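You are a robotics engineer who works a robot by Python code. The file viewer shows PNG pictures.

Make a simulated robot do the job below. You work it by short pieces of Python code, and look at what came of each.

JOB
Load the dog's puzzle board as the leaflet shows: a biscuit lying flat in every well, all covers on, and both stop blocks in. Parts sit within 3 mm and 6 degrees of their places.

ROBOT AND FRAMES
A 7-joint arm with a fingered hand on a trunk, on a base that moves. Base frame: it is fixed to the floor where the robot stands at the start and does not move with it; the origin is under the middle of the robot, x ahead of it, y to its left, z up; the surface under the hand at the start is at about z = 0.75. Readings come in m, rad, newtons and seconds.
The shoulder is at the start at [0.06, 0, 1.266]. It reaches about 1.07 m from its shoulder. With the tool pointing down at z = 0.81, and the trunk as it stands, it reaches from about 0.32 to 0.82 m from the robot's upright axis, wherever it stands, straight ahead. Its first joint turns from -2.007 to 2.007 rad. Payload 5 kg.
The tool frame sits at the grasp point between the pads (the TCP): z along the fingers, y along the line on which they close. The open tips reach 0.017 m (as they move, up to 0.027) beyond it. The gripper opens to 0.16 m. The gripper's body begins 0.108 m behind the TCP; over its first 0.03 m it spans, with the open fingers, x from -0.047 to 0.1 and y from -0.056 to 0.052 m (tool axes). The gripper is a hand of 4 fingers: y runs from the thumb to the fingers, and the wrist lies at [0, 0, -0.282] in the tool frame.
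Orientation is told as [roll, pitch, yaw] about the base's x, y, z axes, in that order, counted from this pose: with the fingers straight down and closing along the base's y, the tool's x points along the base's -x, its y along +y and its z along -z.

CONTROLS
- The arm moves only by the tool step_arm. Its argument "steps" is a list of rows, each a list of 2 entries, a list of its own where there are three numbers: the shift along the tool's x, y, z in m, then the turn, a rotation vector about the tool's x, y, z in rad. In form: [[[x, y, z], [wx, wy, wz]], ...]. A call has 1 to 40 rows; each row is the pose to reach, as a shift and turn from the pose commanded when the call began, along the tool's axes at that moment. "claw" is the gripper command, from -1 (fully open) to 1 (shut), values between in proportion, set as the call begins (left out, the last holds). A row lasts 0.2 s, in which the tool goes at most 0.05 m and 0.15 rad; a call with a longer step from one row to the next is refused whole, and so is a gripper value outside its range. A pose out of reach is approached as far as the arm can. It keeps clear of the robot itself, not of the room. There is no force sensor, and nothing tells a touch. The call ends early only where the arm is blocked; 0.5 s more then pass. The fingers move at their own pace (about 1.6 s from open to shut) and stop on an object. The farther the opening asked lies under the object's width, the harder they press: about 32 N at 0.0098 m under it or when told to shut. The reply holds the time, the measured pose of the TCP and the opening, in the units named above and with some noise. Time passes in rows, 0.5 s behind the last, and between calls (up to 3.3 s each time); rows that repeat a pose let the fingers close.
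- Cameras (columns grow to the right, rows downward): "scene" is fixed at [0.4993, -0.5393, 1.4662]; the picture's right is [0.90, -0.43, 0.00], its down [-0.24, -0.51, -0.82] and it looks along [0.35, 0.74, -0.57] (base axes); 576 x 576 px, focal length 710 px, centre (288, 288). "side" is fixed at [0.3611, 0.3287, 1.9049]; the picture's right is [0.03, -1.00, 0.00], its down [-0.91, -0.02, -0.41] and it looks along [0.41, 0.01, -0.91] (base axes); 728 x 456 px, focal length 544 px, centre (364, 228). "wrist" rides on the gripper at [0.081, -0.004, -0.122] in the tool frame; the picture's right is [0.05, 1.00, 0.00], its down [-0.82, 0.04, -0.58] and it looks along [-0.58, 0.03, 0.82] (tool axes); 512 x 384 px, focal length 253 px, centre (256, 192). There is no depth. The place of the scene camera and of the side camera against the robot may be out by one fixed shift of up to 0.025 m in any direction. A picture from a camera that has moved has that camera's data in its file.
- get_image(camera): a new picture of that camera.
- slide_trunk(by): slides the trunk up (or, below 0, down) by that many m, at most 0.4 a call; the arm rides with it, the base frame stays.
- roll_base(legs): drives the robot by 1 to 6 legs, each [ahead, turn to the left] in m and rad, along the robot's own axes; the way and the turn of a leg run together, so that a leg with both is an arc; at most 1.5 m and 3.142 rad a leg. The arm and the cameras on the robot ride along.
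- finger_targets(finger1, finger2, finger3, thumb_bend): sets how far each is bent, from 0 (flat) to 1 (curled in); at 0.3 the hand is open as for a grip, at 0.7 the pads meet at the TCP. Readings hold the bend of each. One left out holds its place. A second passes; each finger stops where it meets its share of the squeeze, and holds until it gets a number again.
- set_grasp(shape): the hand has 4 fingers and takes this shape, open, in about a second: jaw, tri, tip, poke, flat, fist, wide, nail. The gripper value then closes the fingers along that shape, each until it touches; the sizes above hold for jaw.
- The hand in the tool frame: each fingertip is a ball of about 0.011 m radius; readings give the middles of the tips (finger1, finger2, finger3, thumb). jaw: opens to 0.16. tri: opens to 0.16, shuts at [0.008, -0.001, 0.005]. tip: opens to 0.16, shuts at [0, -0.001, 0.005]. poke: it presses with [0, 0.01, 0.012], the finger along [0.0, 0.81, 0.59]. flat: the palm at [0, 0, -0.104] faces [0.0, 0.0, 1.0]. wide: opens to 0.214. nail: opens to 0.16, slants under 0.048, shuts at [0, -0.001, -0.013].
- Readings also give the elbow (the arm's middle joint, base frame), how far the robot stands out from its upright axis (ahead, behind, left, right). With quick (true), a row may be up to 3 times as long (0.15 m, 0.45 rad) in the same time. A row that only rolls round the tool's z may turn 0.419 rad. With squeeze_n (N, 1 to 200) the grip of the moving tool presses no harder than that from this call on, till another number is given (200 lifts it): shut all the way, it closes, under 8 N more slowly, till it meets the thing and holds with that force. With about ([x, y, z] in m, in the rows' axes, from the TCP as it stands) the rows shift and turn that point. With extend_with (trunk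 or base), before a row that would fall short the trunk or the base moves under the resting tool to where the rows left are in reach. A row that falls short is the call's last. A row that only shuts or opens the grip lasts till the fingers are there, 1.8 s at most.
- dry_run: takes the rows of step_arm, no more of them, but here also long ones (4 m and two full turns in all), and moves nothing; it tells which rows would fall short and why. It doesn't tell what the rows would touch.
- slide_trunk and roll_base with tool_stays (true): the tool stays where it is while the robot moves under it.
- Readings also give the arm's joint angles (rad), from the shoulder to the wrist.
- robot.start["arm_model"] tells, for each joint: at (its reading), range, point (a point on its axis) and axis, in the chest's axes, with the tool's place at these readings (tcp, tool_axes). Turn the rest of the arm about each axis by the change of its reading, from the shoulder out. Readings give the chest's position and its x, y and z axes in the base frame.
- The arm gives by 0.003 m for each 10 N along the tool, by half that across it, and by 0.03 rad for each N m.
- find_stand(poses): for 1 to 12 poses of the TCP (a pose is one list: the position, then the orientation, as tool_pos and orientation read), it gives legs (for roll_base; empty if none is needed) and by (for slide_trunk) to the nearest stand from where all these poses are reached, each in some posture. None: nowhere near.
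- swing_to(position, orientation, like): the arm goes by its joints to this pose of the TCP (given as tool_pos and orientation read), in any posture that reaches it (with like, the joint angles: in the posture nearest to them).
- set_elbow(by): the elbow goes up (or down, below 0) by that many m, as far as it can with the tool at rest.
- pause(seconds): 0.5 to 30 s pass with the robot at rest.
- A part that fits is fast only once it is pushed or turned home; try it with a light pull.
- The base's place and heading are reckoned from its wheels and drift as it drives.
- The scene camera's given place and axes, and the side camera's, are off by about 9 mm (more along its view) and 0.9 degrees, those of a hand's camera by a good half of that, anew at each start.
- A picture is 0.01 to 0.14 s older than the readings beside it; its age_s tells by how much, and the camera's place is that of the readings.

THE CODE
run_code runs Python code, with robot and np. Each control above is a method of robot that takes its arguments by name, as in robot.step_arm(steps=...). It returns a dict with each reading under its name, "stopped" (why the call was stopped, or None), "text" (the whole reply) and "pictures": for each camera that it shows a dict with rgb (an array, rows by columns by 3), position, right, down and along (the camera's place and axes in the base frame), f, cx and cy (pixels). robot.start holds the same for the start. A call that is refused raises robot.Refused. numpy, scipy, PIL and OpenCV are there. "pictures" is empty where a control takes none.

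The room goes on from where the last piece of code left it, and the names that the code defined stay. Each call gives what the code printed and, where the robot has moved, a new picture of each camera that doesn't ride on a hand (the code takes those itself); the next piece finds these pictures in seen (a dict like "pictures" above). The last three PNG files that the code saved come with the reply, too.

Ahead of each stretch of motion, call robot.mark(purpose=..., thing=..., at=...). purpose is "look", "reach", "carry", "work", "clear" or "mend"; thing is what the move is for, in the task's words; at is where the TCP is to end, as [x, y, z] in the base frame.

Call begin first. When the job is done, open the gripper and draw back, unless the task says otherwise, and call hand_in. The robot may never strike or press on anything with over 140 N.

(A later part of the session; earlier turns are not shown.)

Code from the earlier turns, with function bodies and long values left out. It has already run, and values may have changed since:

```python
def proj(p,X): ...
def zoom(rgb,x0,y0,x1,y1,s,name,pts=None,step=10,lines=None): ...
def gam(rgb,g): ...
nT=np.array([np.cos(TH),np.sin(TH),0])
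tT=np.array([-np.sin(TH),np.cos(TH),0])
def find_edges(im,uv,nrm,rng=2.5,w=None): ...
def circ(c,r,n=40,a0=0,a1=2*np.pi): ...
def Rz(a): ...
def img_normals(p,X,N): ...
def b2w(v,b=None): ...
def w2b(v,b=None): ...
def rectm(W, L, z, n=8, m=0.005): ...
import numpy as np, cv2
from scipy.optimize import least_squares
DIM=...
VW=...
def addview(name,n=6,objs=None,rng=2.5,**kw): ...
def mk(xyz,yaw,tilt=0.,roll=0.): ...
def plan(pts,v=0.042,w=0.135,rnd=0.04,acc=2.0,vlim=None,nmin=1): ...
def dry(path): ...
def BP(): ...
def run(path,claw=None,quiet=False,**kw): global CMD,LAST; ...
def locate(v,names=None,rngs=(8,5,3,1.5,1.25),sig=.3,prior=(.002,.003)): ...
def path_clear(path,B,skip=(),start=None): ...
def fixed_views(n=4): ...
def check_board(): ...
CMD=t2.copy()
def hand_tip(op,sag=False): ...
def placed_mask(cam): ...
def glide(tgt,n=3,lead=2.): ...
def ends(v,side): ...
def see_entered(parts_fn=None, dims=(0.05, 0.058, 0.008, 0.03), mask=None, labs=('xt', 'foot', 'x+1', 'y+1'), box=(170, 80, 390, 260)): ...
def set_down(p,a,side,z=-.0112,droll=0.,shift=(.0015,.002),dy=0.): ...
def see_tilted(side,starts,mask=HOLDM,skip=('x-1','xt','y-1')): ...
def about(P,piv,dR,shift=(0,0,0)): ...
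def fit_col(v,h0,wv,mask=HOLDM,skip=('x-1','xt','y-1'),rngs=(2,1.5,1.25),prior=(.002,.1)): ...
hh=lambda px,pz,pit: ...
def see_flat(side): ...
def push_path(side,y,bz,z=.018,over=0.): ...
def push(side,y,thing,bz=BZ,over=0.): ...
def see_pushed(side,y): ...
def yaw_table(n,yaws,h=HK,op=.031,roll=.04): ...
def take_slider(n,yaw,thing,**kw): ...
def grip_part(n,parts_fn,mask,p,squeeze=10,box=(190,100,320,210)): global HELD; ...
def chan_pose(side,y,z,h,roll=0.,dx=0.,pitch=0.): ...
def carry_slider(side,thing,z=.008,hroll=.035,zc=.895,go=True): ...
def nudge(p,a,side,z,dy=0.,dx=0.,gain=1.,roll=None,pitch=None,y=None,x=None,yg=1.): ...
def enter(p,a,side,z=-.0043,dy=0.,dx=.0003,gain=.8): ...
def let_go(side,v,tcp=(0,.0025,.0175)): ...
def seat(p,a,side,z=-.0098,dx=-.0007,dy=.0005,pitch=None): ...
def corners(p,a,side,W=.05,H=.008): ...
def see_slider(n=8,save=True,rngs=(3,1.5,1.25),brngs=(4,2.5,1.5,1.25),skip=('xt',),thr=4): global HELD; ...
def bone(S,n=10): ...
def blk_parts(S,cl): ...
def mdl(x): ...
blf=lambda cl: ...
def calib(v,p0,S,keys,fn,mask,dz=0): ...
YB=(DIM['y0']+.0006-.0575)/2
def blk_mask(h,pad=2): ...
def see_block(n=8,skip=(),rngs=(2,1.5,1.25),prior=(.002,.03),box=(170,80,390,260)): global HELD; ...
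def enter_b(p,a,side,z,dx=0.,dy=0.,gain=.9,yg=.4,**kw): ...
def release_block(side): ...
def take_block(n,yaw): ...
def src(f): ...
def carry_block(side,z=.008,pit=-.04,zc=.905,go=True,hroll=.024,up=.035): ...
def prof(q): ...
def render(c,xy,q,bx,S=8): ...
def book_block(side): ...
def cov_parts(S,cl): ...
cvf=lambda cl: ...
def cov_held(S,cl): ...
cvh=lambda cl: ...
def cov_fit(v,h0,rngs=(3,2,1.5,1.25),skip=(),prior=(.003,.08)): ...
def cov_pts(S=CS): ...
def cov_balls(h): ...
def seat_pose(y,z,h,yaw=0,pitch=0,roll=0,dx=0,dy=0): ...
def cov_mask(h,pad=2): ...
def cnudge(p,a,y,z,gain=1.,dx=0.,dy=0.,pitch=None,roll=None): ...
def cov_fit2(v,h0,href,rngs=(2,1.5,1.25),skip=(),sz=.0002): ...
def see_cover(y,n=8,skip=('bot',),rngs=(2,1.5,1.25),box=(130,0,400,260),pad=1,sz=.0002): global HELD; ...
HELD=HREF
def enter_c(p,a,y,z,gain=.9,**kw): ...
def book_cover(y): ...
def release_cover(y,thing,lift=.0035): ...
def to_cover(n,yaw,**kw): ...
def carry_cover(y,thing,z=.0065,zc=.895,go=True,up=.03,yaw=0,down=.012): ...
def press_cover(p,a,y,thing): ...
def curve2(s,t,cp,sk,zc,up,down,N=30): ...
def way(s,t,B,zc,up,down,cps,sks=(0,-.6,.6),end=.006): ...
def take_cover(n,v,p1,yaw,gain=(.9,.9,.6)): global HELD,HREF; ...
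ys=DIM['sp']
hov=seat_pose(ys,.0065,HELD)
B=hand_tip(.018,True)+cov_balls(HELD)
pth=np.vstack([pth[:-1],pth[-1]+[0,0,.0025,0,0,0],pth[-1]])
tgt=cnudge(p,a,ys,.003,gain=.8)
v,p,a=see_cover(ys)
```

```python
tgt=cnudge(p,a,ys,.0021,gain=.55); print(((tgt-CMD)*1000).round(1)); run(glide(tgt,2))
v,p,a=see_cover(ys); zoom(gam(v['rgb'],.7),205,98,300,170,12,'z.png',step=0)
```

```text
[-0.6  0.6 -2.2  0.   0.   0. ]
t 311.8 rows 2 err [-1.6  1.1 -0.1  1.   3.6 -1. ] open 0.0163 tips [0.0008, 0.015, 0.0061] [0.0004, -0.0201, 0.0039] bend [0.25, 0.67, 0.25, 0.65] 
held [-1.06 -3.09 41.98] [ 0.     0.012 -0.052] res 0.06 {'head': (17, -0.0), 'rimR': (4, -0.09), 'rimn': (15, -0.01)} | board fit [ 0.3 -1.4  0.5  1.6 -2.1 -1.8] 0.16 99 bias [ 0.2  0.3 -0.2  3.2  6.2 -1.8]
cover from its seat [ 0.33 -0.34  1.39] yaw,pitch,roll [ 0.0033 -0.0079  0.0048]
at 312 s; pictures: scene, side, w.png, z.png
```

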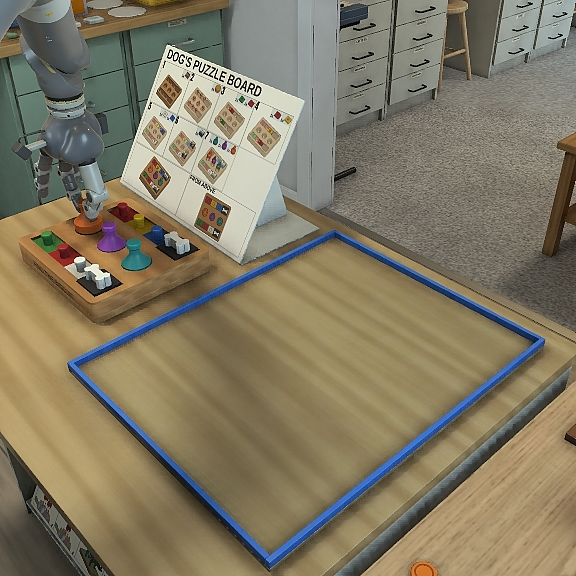

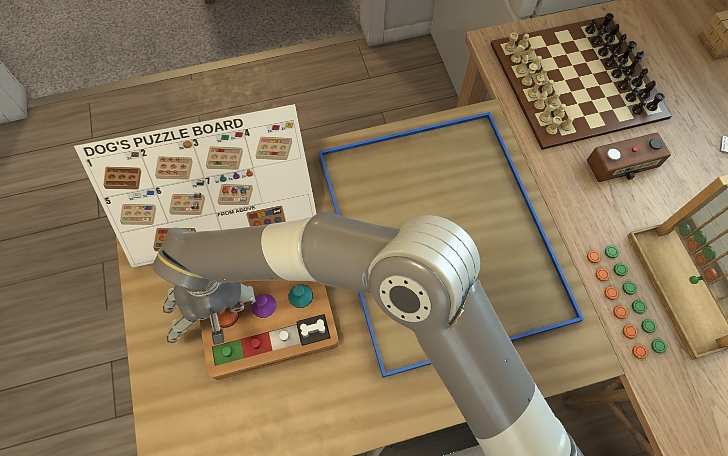

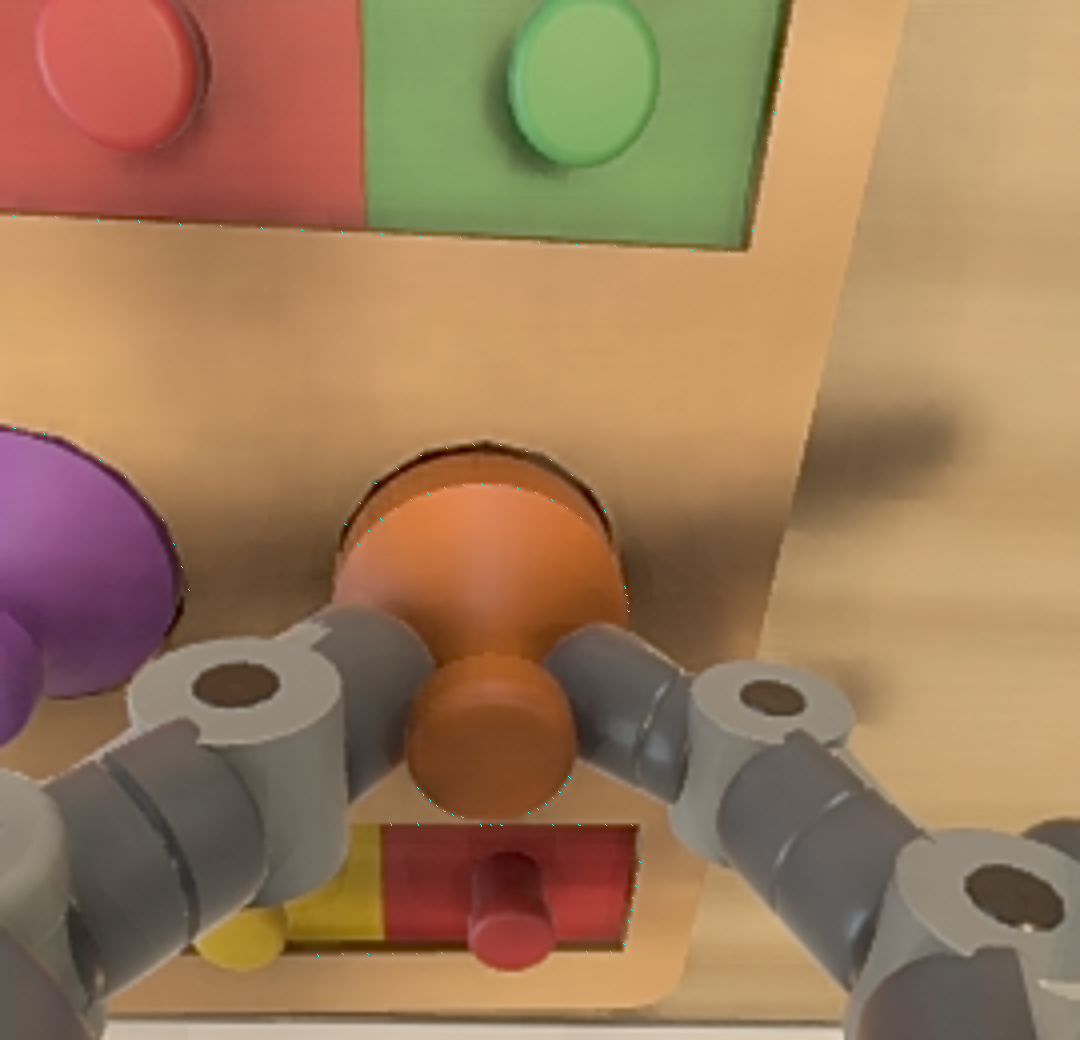

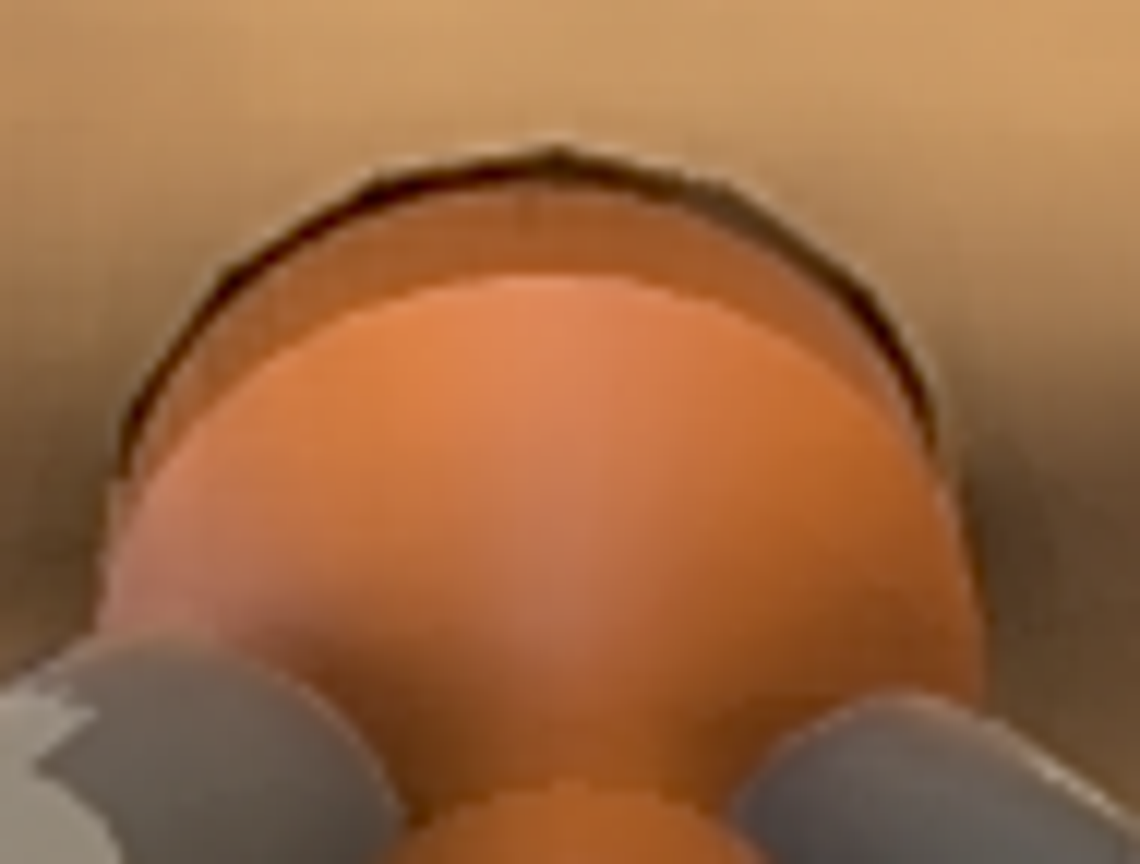

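```python
tgt=cnudge(p,a,ys,-.003,gain=.5); print(((tgt-CMD)*1000).round(1)); run(glide(tgt,3))
v,p,a=see_cover(ys); zoom(gam(v['rgb'],.7),205,98,300,170,12,'z.png',step=0)
```

```text
[-0.2  0.1 -4.4  0.   0.   0. ]
t 312.7 rows 3 err [ 0.2  1.4 -0.8  1.   3.6 -1. ] open 0.0163 tips [0.0008, 0.015, 0.0061] [0.0004, -0.0201, 0.0039] bend [0.27, 0.67, 0.27, 0.65] 
held [-0.8  -3.03 41.94] [ 0.     0.019 -0.057] res 0.09 {'head': (20, -0.0), 'rimR': (5, -0.12), 'rimn': (16, -0.01)} | board fit [ 0.9 -0.6 -0.2  1.3 -1.2 -0.3] 0.17 97 bias [ 1.4  0.5  0.2  2.8  5.7 -3.7]
cover from its seat [ 1.13 -0.37 -2.53] yaw,pitch,roll [ 0.0031 -0.0005 -0.0014]
at 313 s; pictures: scene, side, w.png, z.png
```

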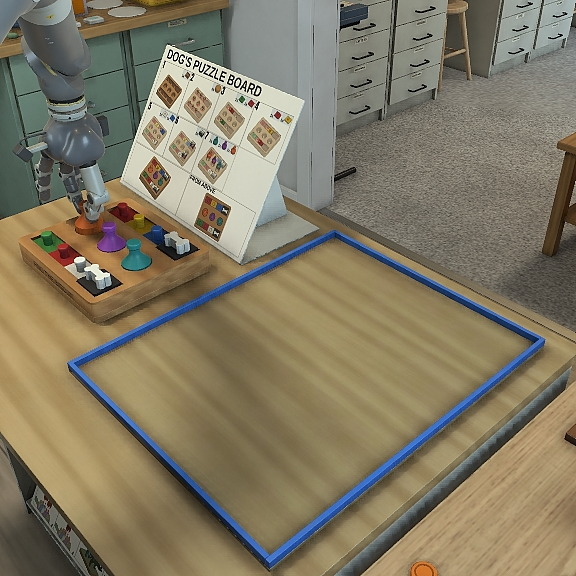

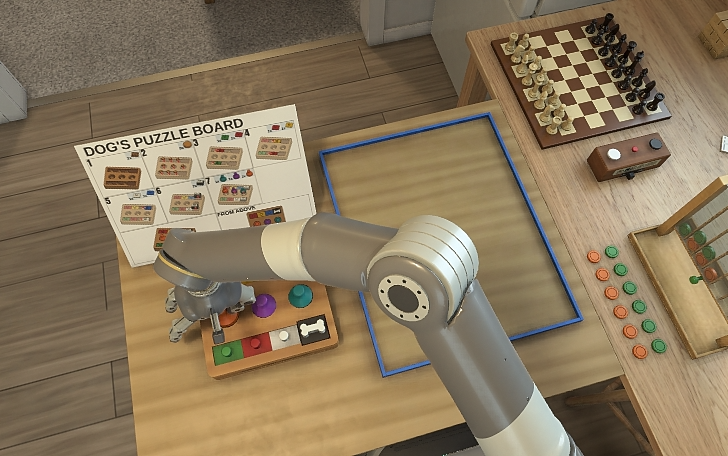

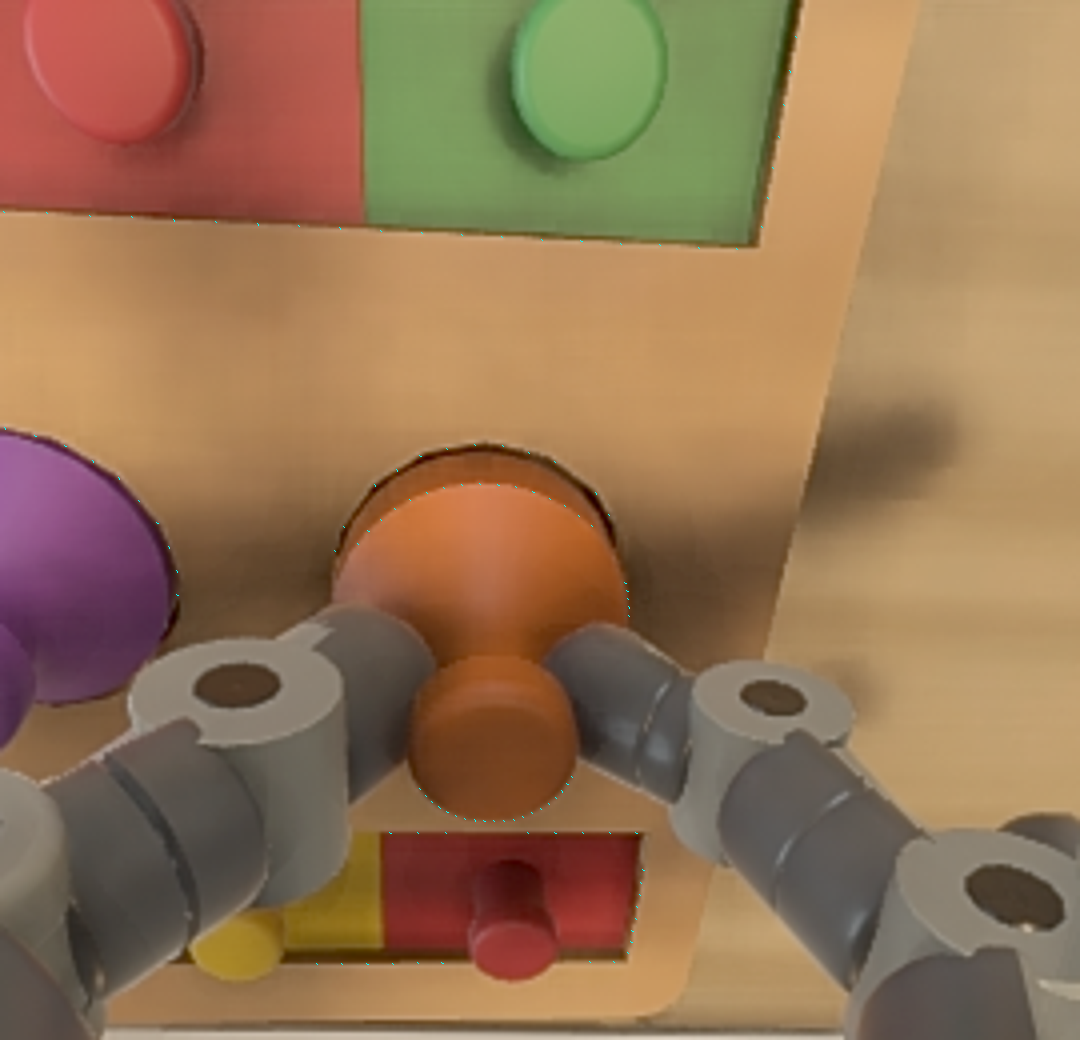

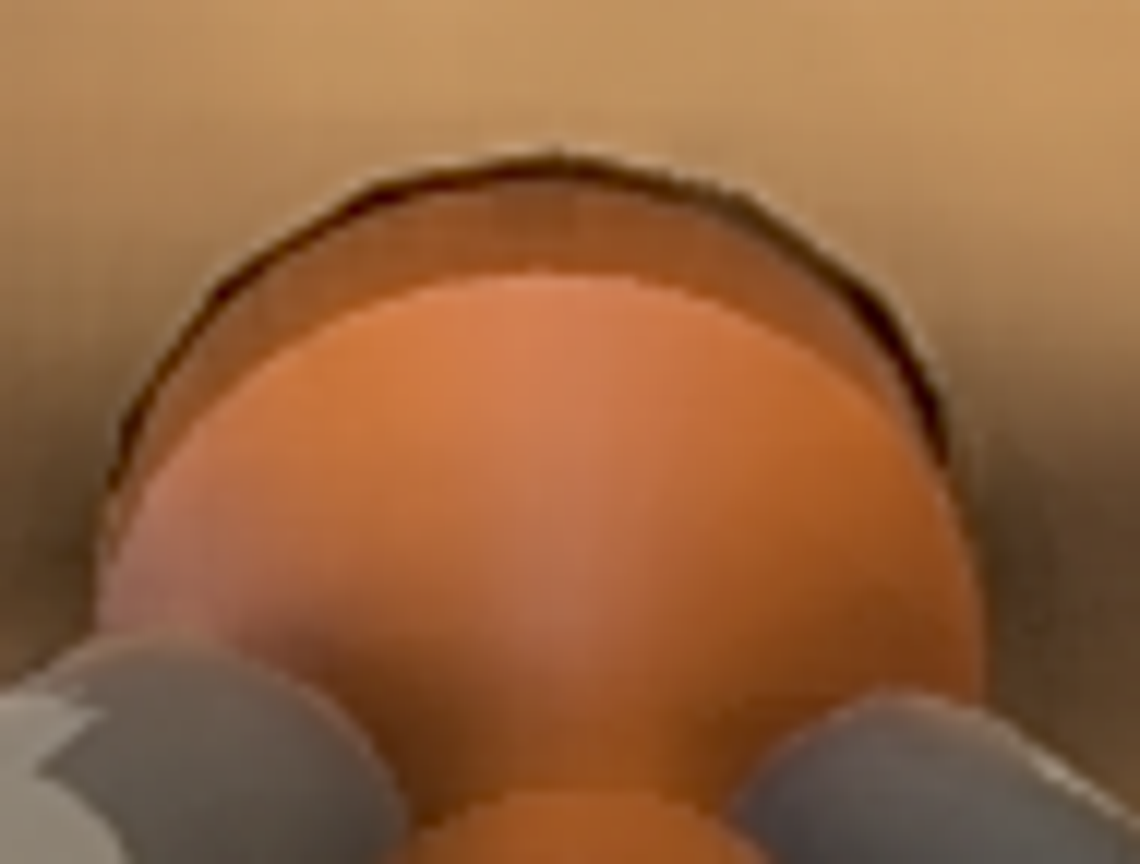

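```python
v,p,a=press_cover(p,a,ys,'orange cover')
```

```text
[[ -0.8   0.   -2.    0.    0.    0. ]
 [ -0.8   0.   -5.    0.    0.    0. ]
 [ -0.8   0.   -8.    0.    0.    0. ]
 [ -0.8   0.  -10.5   0.    0.    0. ]
 [ -0.8   0.  -12.5   0.    0.    0. ]]
t 313.8 rows 5 err [ 0.2  1.1  0.6  3.   4.6 -1. ] open 0.0161 tips [0.0008, 0.015, 0.0061] [0.0004, -0.0201, 0.0039] bend [0.27, 0.67, 0.27, 0.65] 
held [-1.07 -2.98 41.97] [ 0.     0.014 -0.053] res 0.11 {'head': (20, -0.02), 'rimR': (5, -0.07), 'rimn': (16, 0.02)} | board fit [ 1.3 -0.8 -0.2 -0.5 -1.6 -0.5] 0.1 83 bias [ 0.9  0.1  2.   2.9  5.3 -1.9]
cover from its seat [  0.03  -0.17 -13.24] yaw,pitch,roll [ 0.0031 -0.0049  0.0041]
at 314 s; pictures: scene, side, w.png, z.png
```

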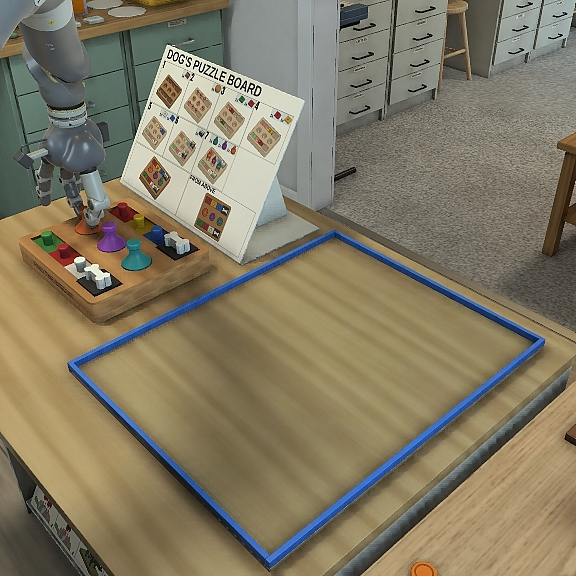

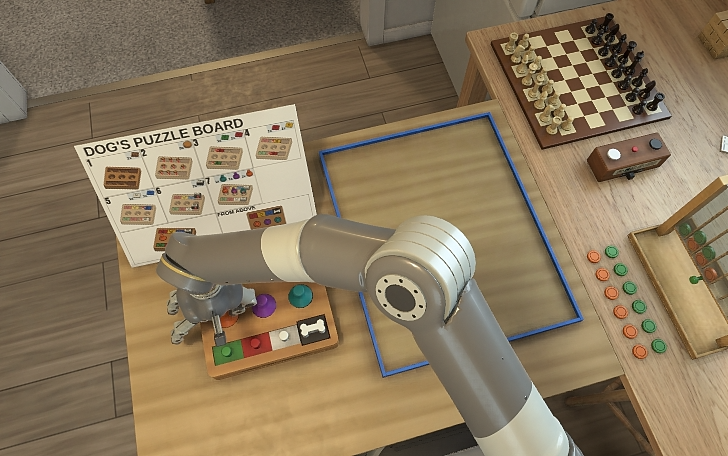

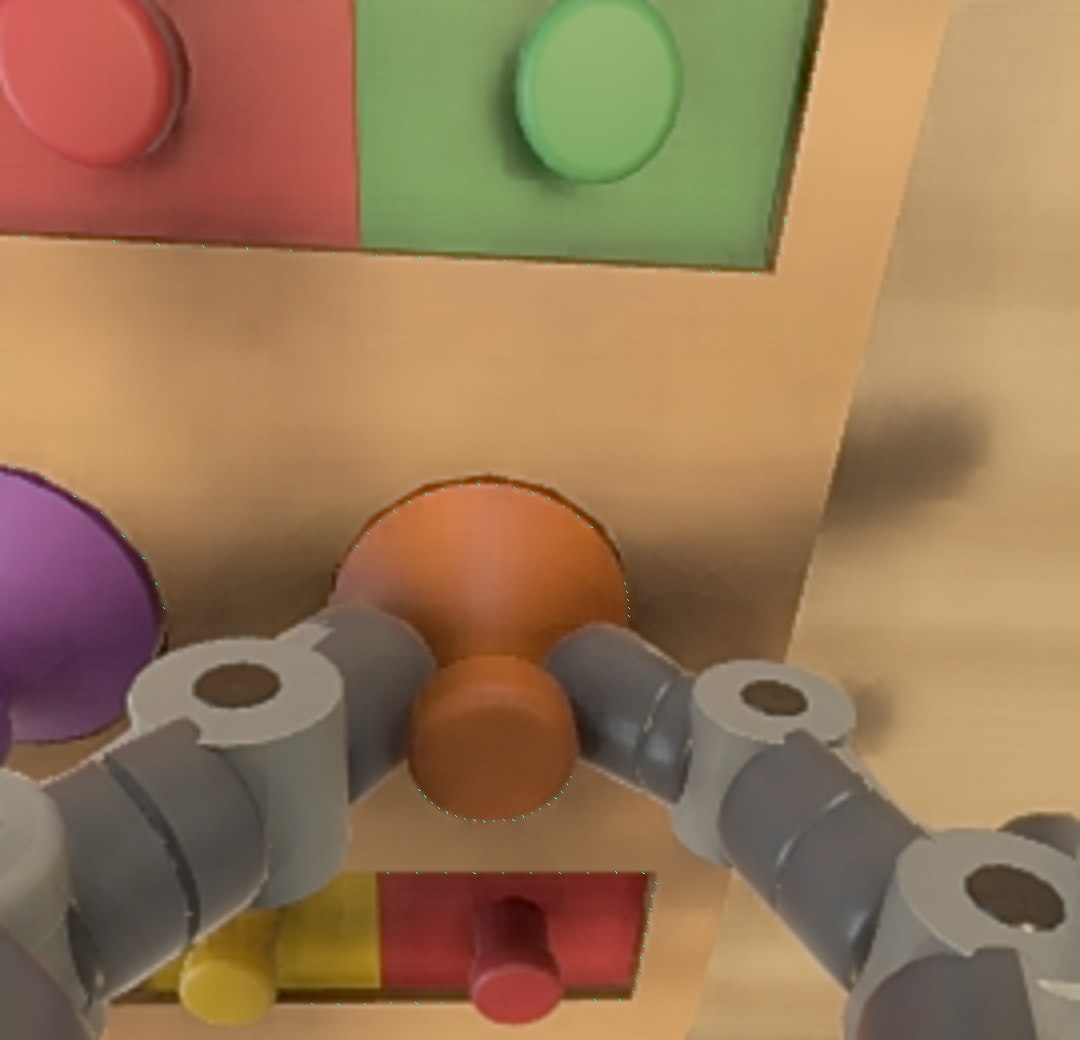

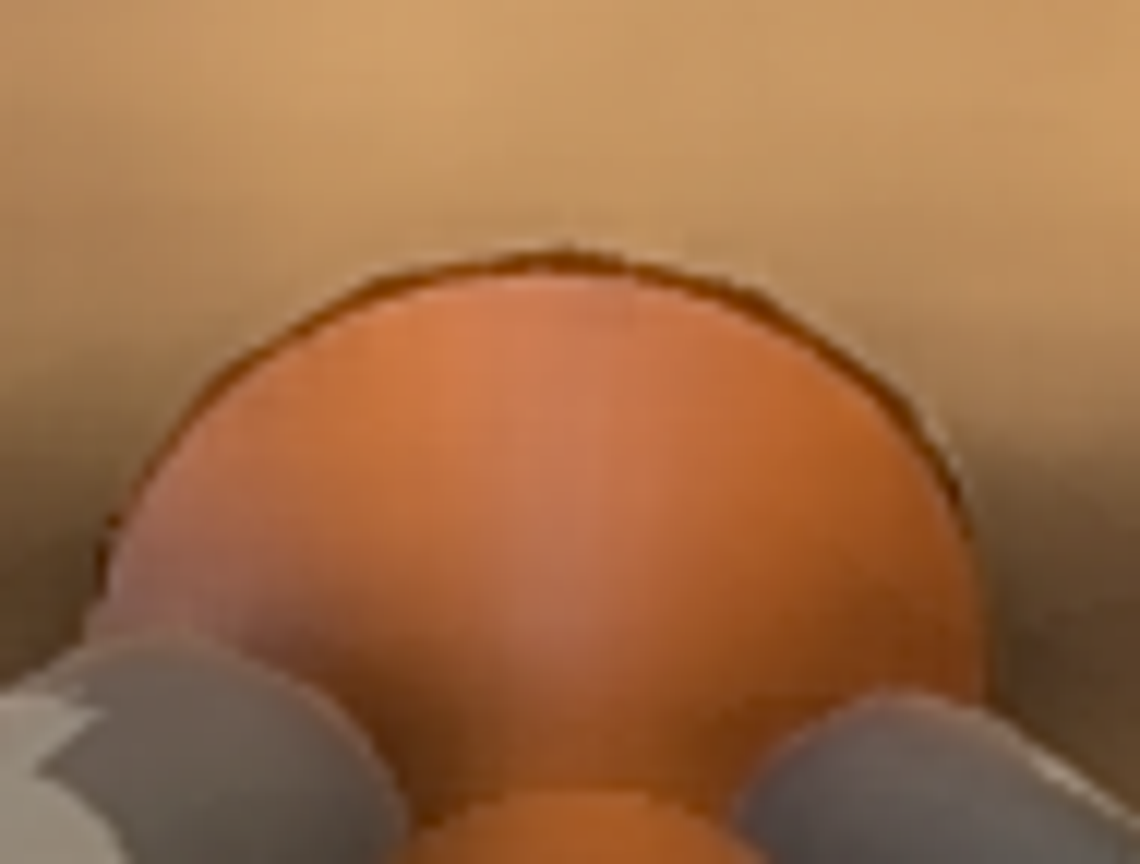

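```python
release_cover(ys,'orange cover',lift=.002)
end=mk(b2w([-.14,0,.19],BP()),.296,0,0) if True else None; print(end)
robot.mark(purpose='clear',thing='orange cover',at=end[:3].round(4).tolist())
m1=CMD.copy(); m1[2]+=.066
run(plan([CMD,m1],v=.035))
m2=CMD.copy(); m2[2]+=.04
pth=plan([CMD,m2,end],v=.044,rnd=.04); print(dry(pth).split('\n')[0],path_clear(pth,hand_tip(.16)),path_clear([CMD],hand_tip(.16)))
run(pth,claw=-1)
vF=addview('F',n=10,objs=['board'],sr=.004,sp=.001); VW.pop('F')
zoom(vF['rgb'],0,0,512,384,2.5,'f.png',step=0)
```

```text
t 314.7 rows 2 err [-1.5  2.5 -0.7  1.   4.6 -3. ] open 0.0305 tips [0.0003, 0.0246, 0.0062] [-0.0002, -0.0278, 0.0044] bend [0.22, 0.63, 0.23, 0.62] 
[0.54105284 0.48793841 1.0126263  0.296      0.         0.        ]
t 316.1 rows 4 err [-0.4  0.8  0.5  1.   4.6 -3. ] open 0.0442 tips [0.0003, 0.0318, 0.0056] [-0.0001, -0.035, 0.0036] bend [0.02, 0.59, 0.02, 0.59] 
every row is in reach (0.037, 'placed', 0) (0.0324, 'placed', 0)
t 317.7 rows 6 err [-2.5  0.6  1.5  0.   3.   3. ] open 0.1595 tips [0.0, 0.091, 0.0059] [-0.0003, -0.0914, 0.0039] bend [0.02, 0.3, 0.02, 0.3]
at 318 s; pictures: scene, side, f.png
```

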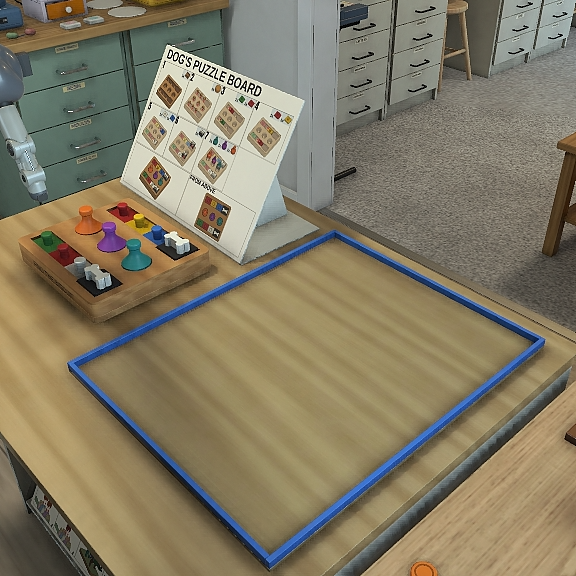

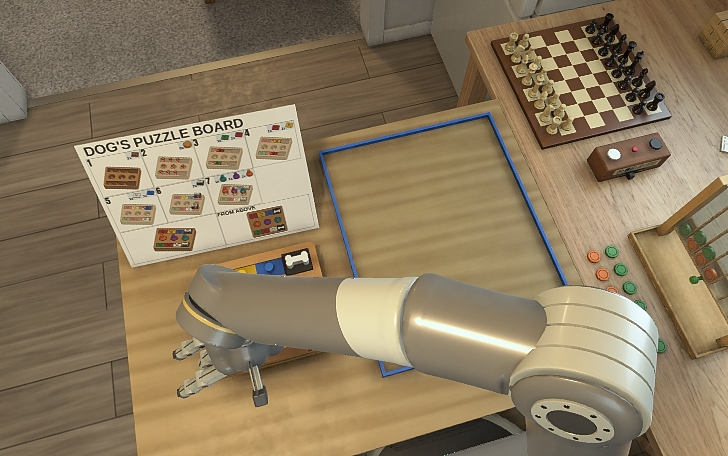

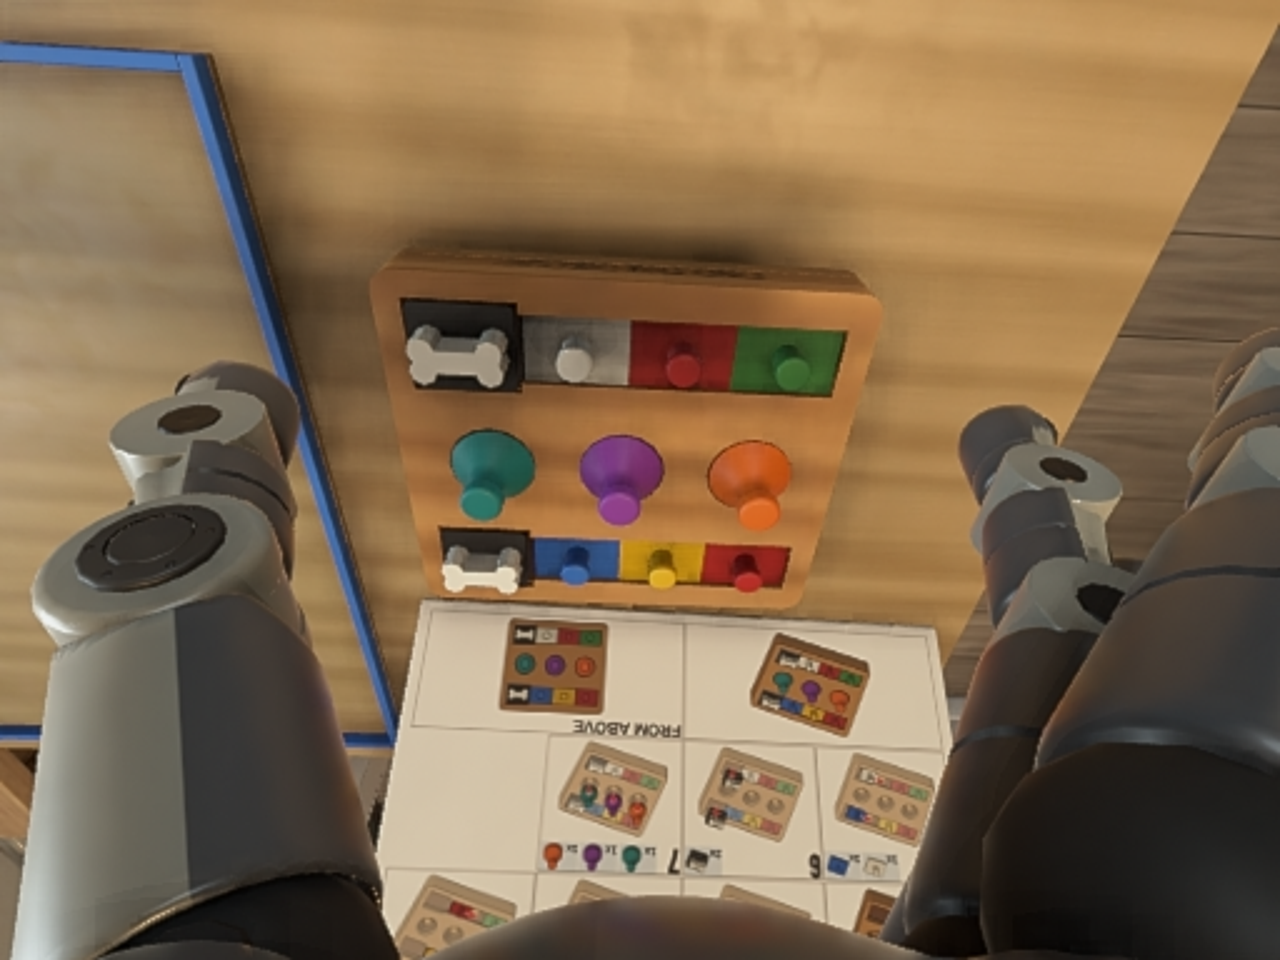

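```python
vF['mask']=placed_mask(vF['cam']); print(locate(vF,rngs=(4,2.5,1.5,1.25),prior=(.003,.004)))
vS,vD=fixed_views(10); c=vF['cam']
items=[('teal',0,-DIM['sp'],.0386,.0116),('purple',0,0,.0386,.0116),('orange',0,DIM['sp'],.0386,.0116)]
for s_,nm in((-1,('green','red front','white')),(1,('red back','yellow','blue'))):
    for n_,y_ in zip(nm,(.0873,.030,-.0276)): items.append((n_,s_*DIM['co'],y_,.0165,.0088))
L=[];LS=[]
for n_,x_,y_,z_,r_ in items:
    d=np.zeros(2)
    for rng in(2,1.5,1.25):
        cl=w2b(c['position'],BP())-[x_,y_,0]; a0=np.arctan2(cl[1],cl[0])
        def mdl_(d):
            X,N=circ([x_+d[0],y_+d[1],z_],r_,24,a0+1.45,a0+2*np.pi-1.45); return img_normals(c,b2w(X,BP()),N@Rz(BP()[3]).T)
        uv,nn=mdl_(d); e,m=find_edges(vF['im'],uv,nn,rng); ok=m>3
        d=least_squares(lambda q:((mdl_(q)[0]-e)*nn).sum(1)[ok],d,loss='cauchy',f_scale=.3,x_scale=1e-3).x
    print(n_,'knob off by',(d*1000).round(1),ok.sum())
    X=b2w(circ([x_,y_,z_],r_,20)[0],BP()); L+=[[q,q+.15] for q in proj(c,X)]; LS+=[[q,q+.15] for q in proj(vS['cam'],X)]
for s_ in(-1,1):
    X=b2w(rectm(.049,.056,.0045,12)[0]+[s_*DIM['co'],YB,0],BP()); L+=[[q,q+.15] for q in proj(c,X)]; LS+=[[q,q+.15] for q in proj(vS['cam'],X)]
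zoom(gam(vF['rgb'],.7),145,95,360,255,7,'a.png',step=0,lines=L); zoom(gam(vS['rgb'],.8),15,190,220,325,7,'b.png',step=0,lines=LS)
check_board();
```

```text
(array([-1.14830802e-03, -6.03477611e-04,  5.39739000e-04,  1.17286917e-03,
        6.22240675e-05, -2.29771950e-03]), np.float64(0.1126951331733582), 95)
teal knob off by [-0.3  0.6] 24
purple knob off by [-0.4 -0.6] 24
orange knob off by [-0.5  0.6] 24
green knob off by [-1.2 -1.1] 23
red front knob off by [-0.  -0.6] 20
white knob off by [ 0.3 -0.3] 23
red back knob off by [-1.  -0.2] 22
yellow knob off by [-2.3 -0.3] 24
blue knob off by [-2.3 -0.1] 24
board moved by [ 0.1 -0.1  0.3] (np.float64(0.12270684105812499), 235)
at 318 s; pictures: a.png, b.png
```

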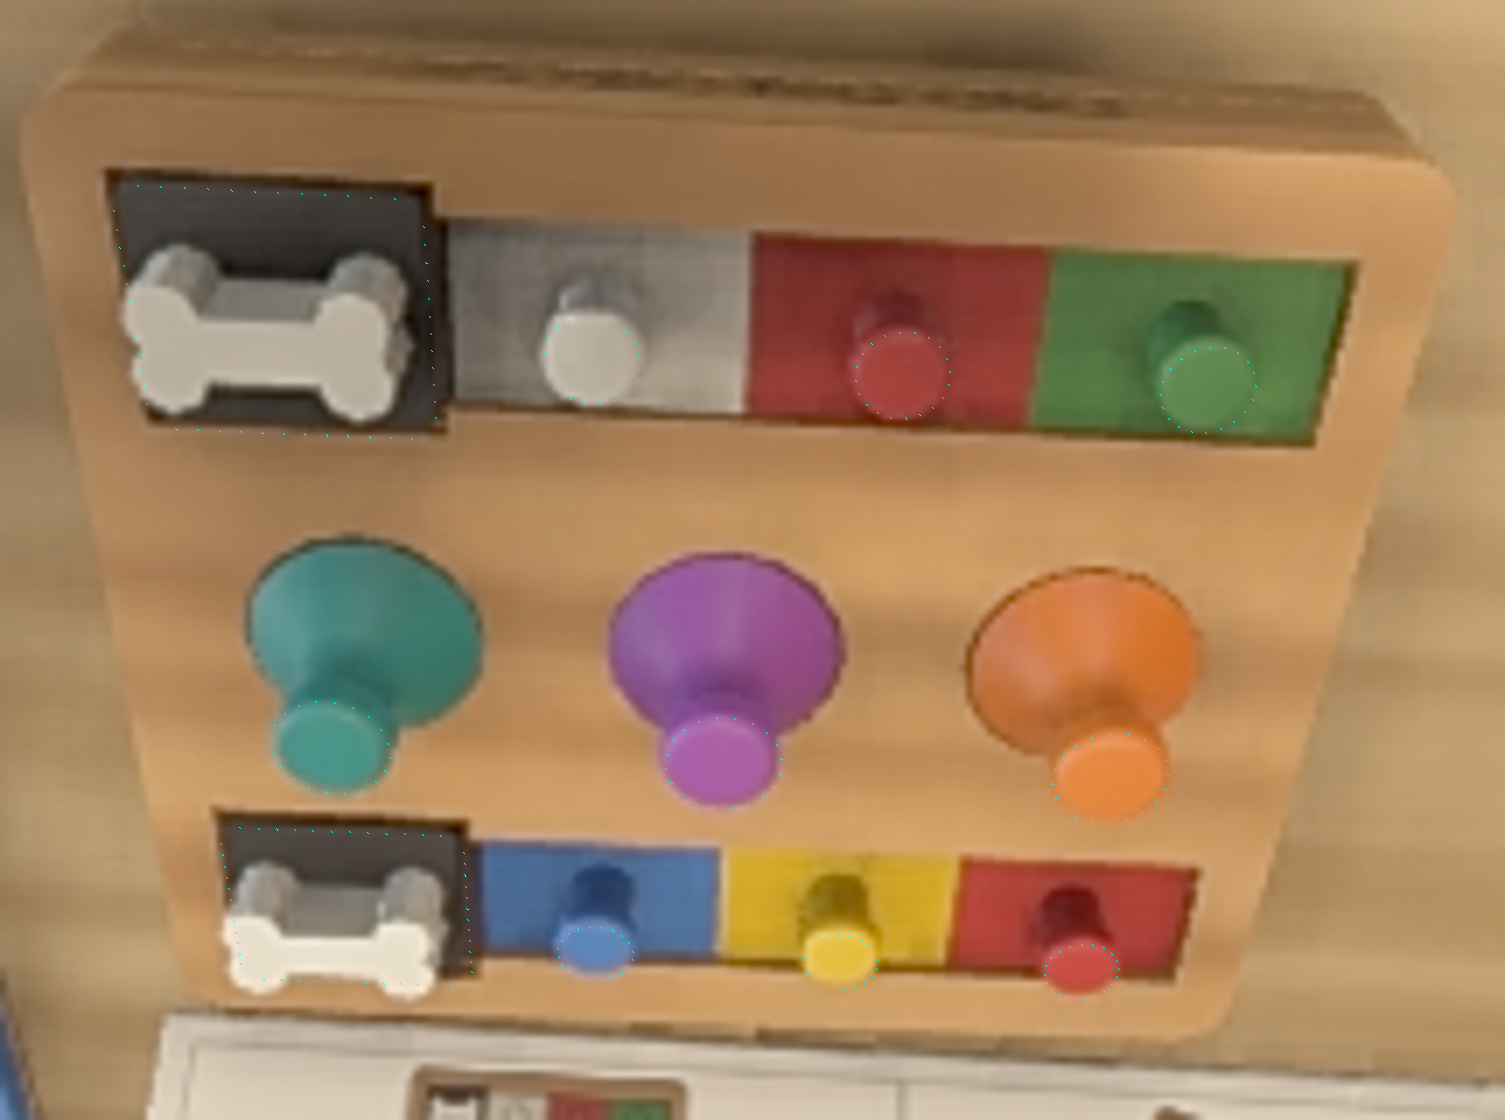

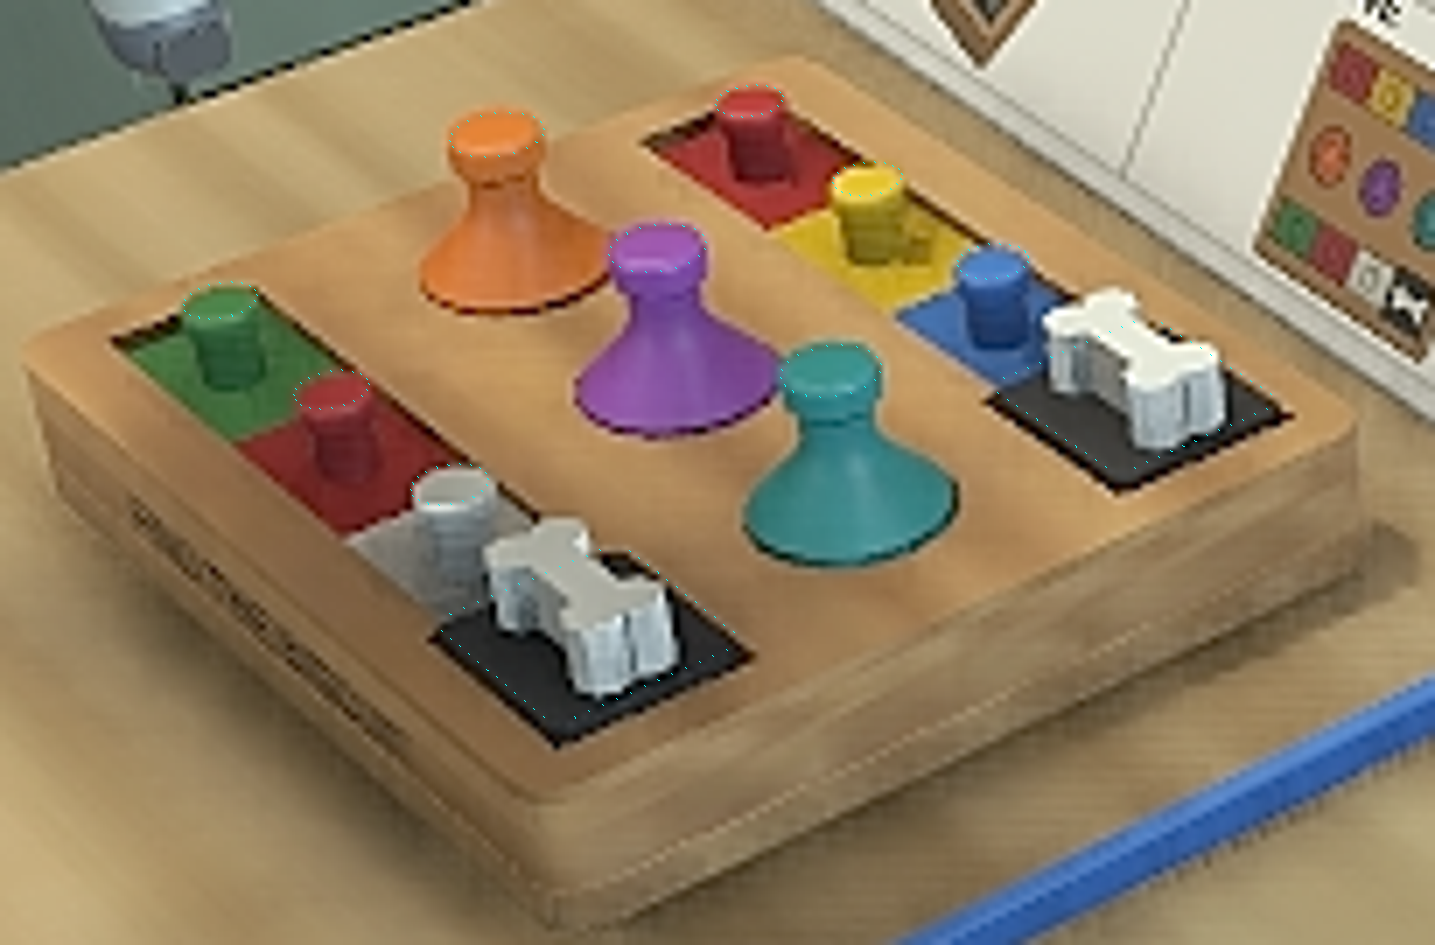

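Request:
hand_in()

```text
Handed in.
```

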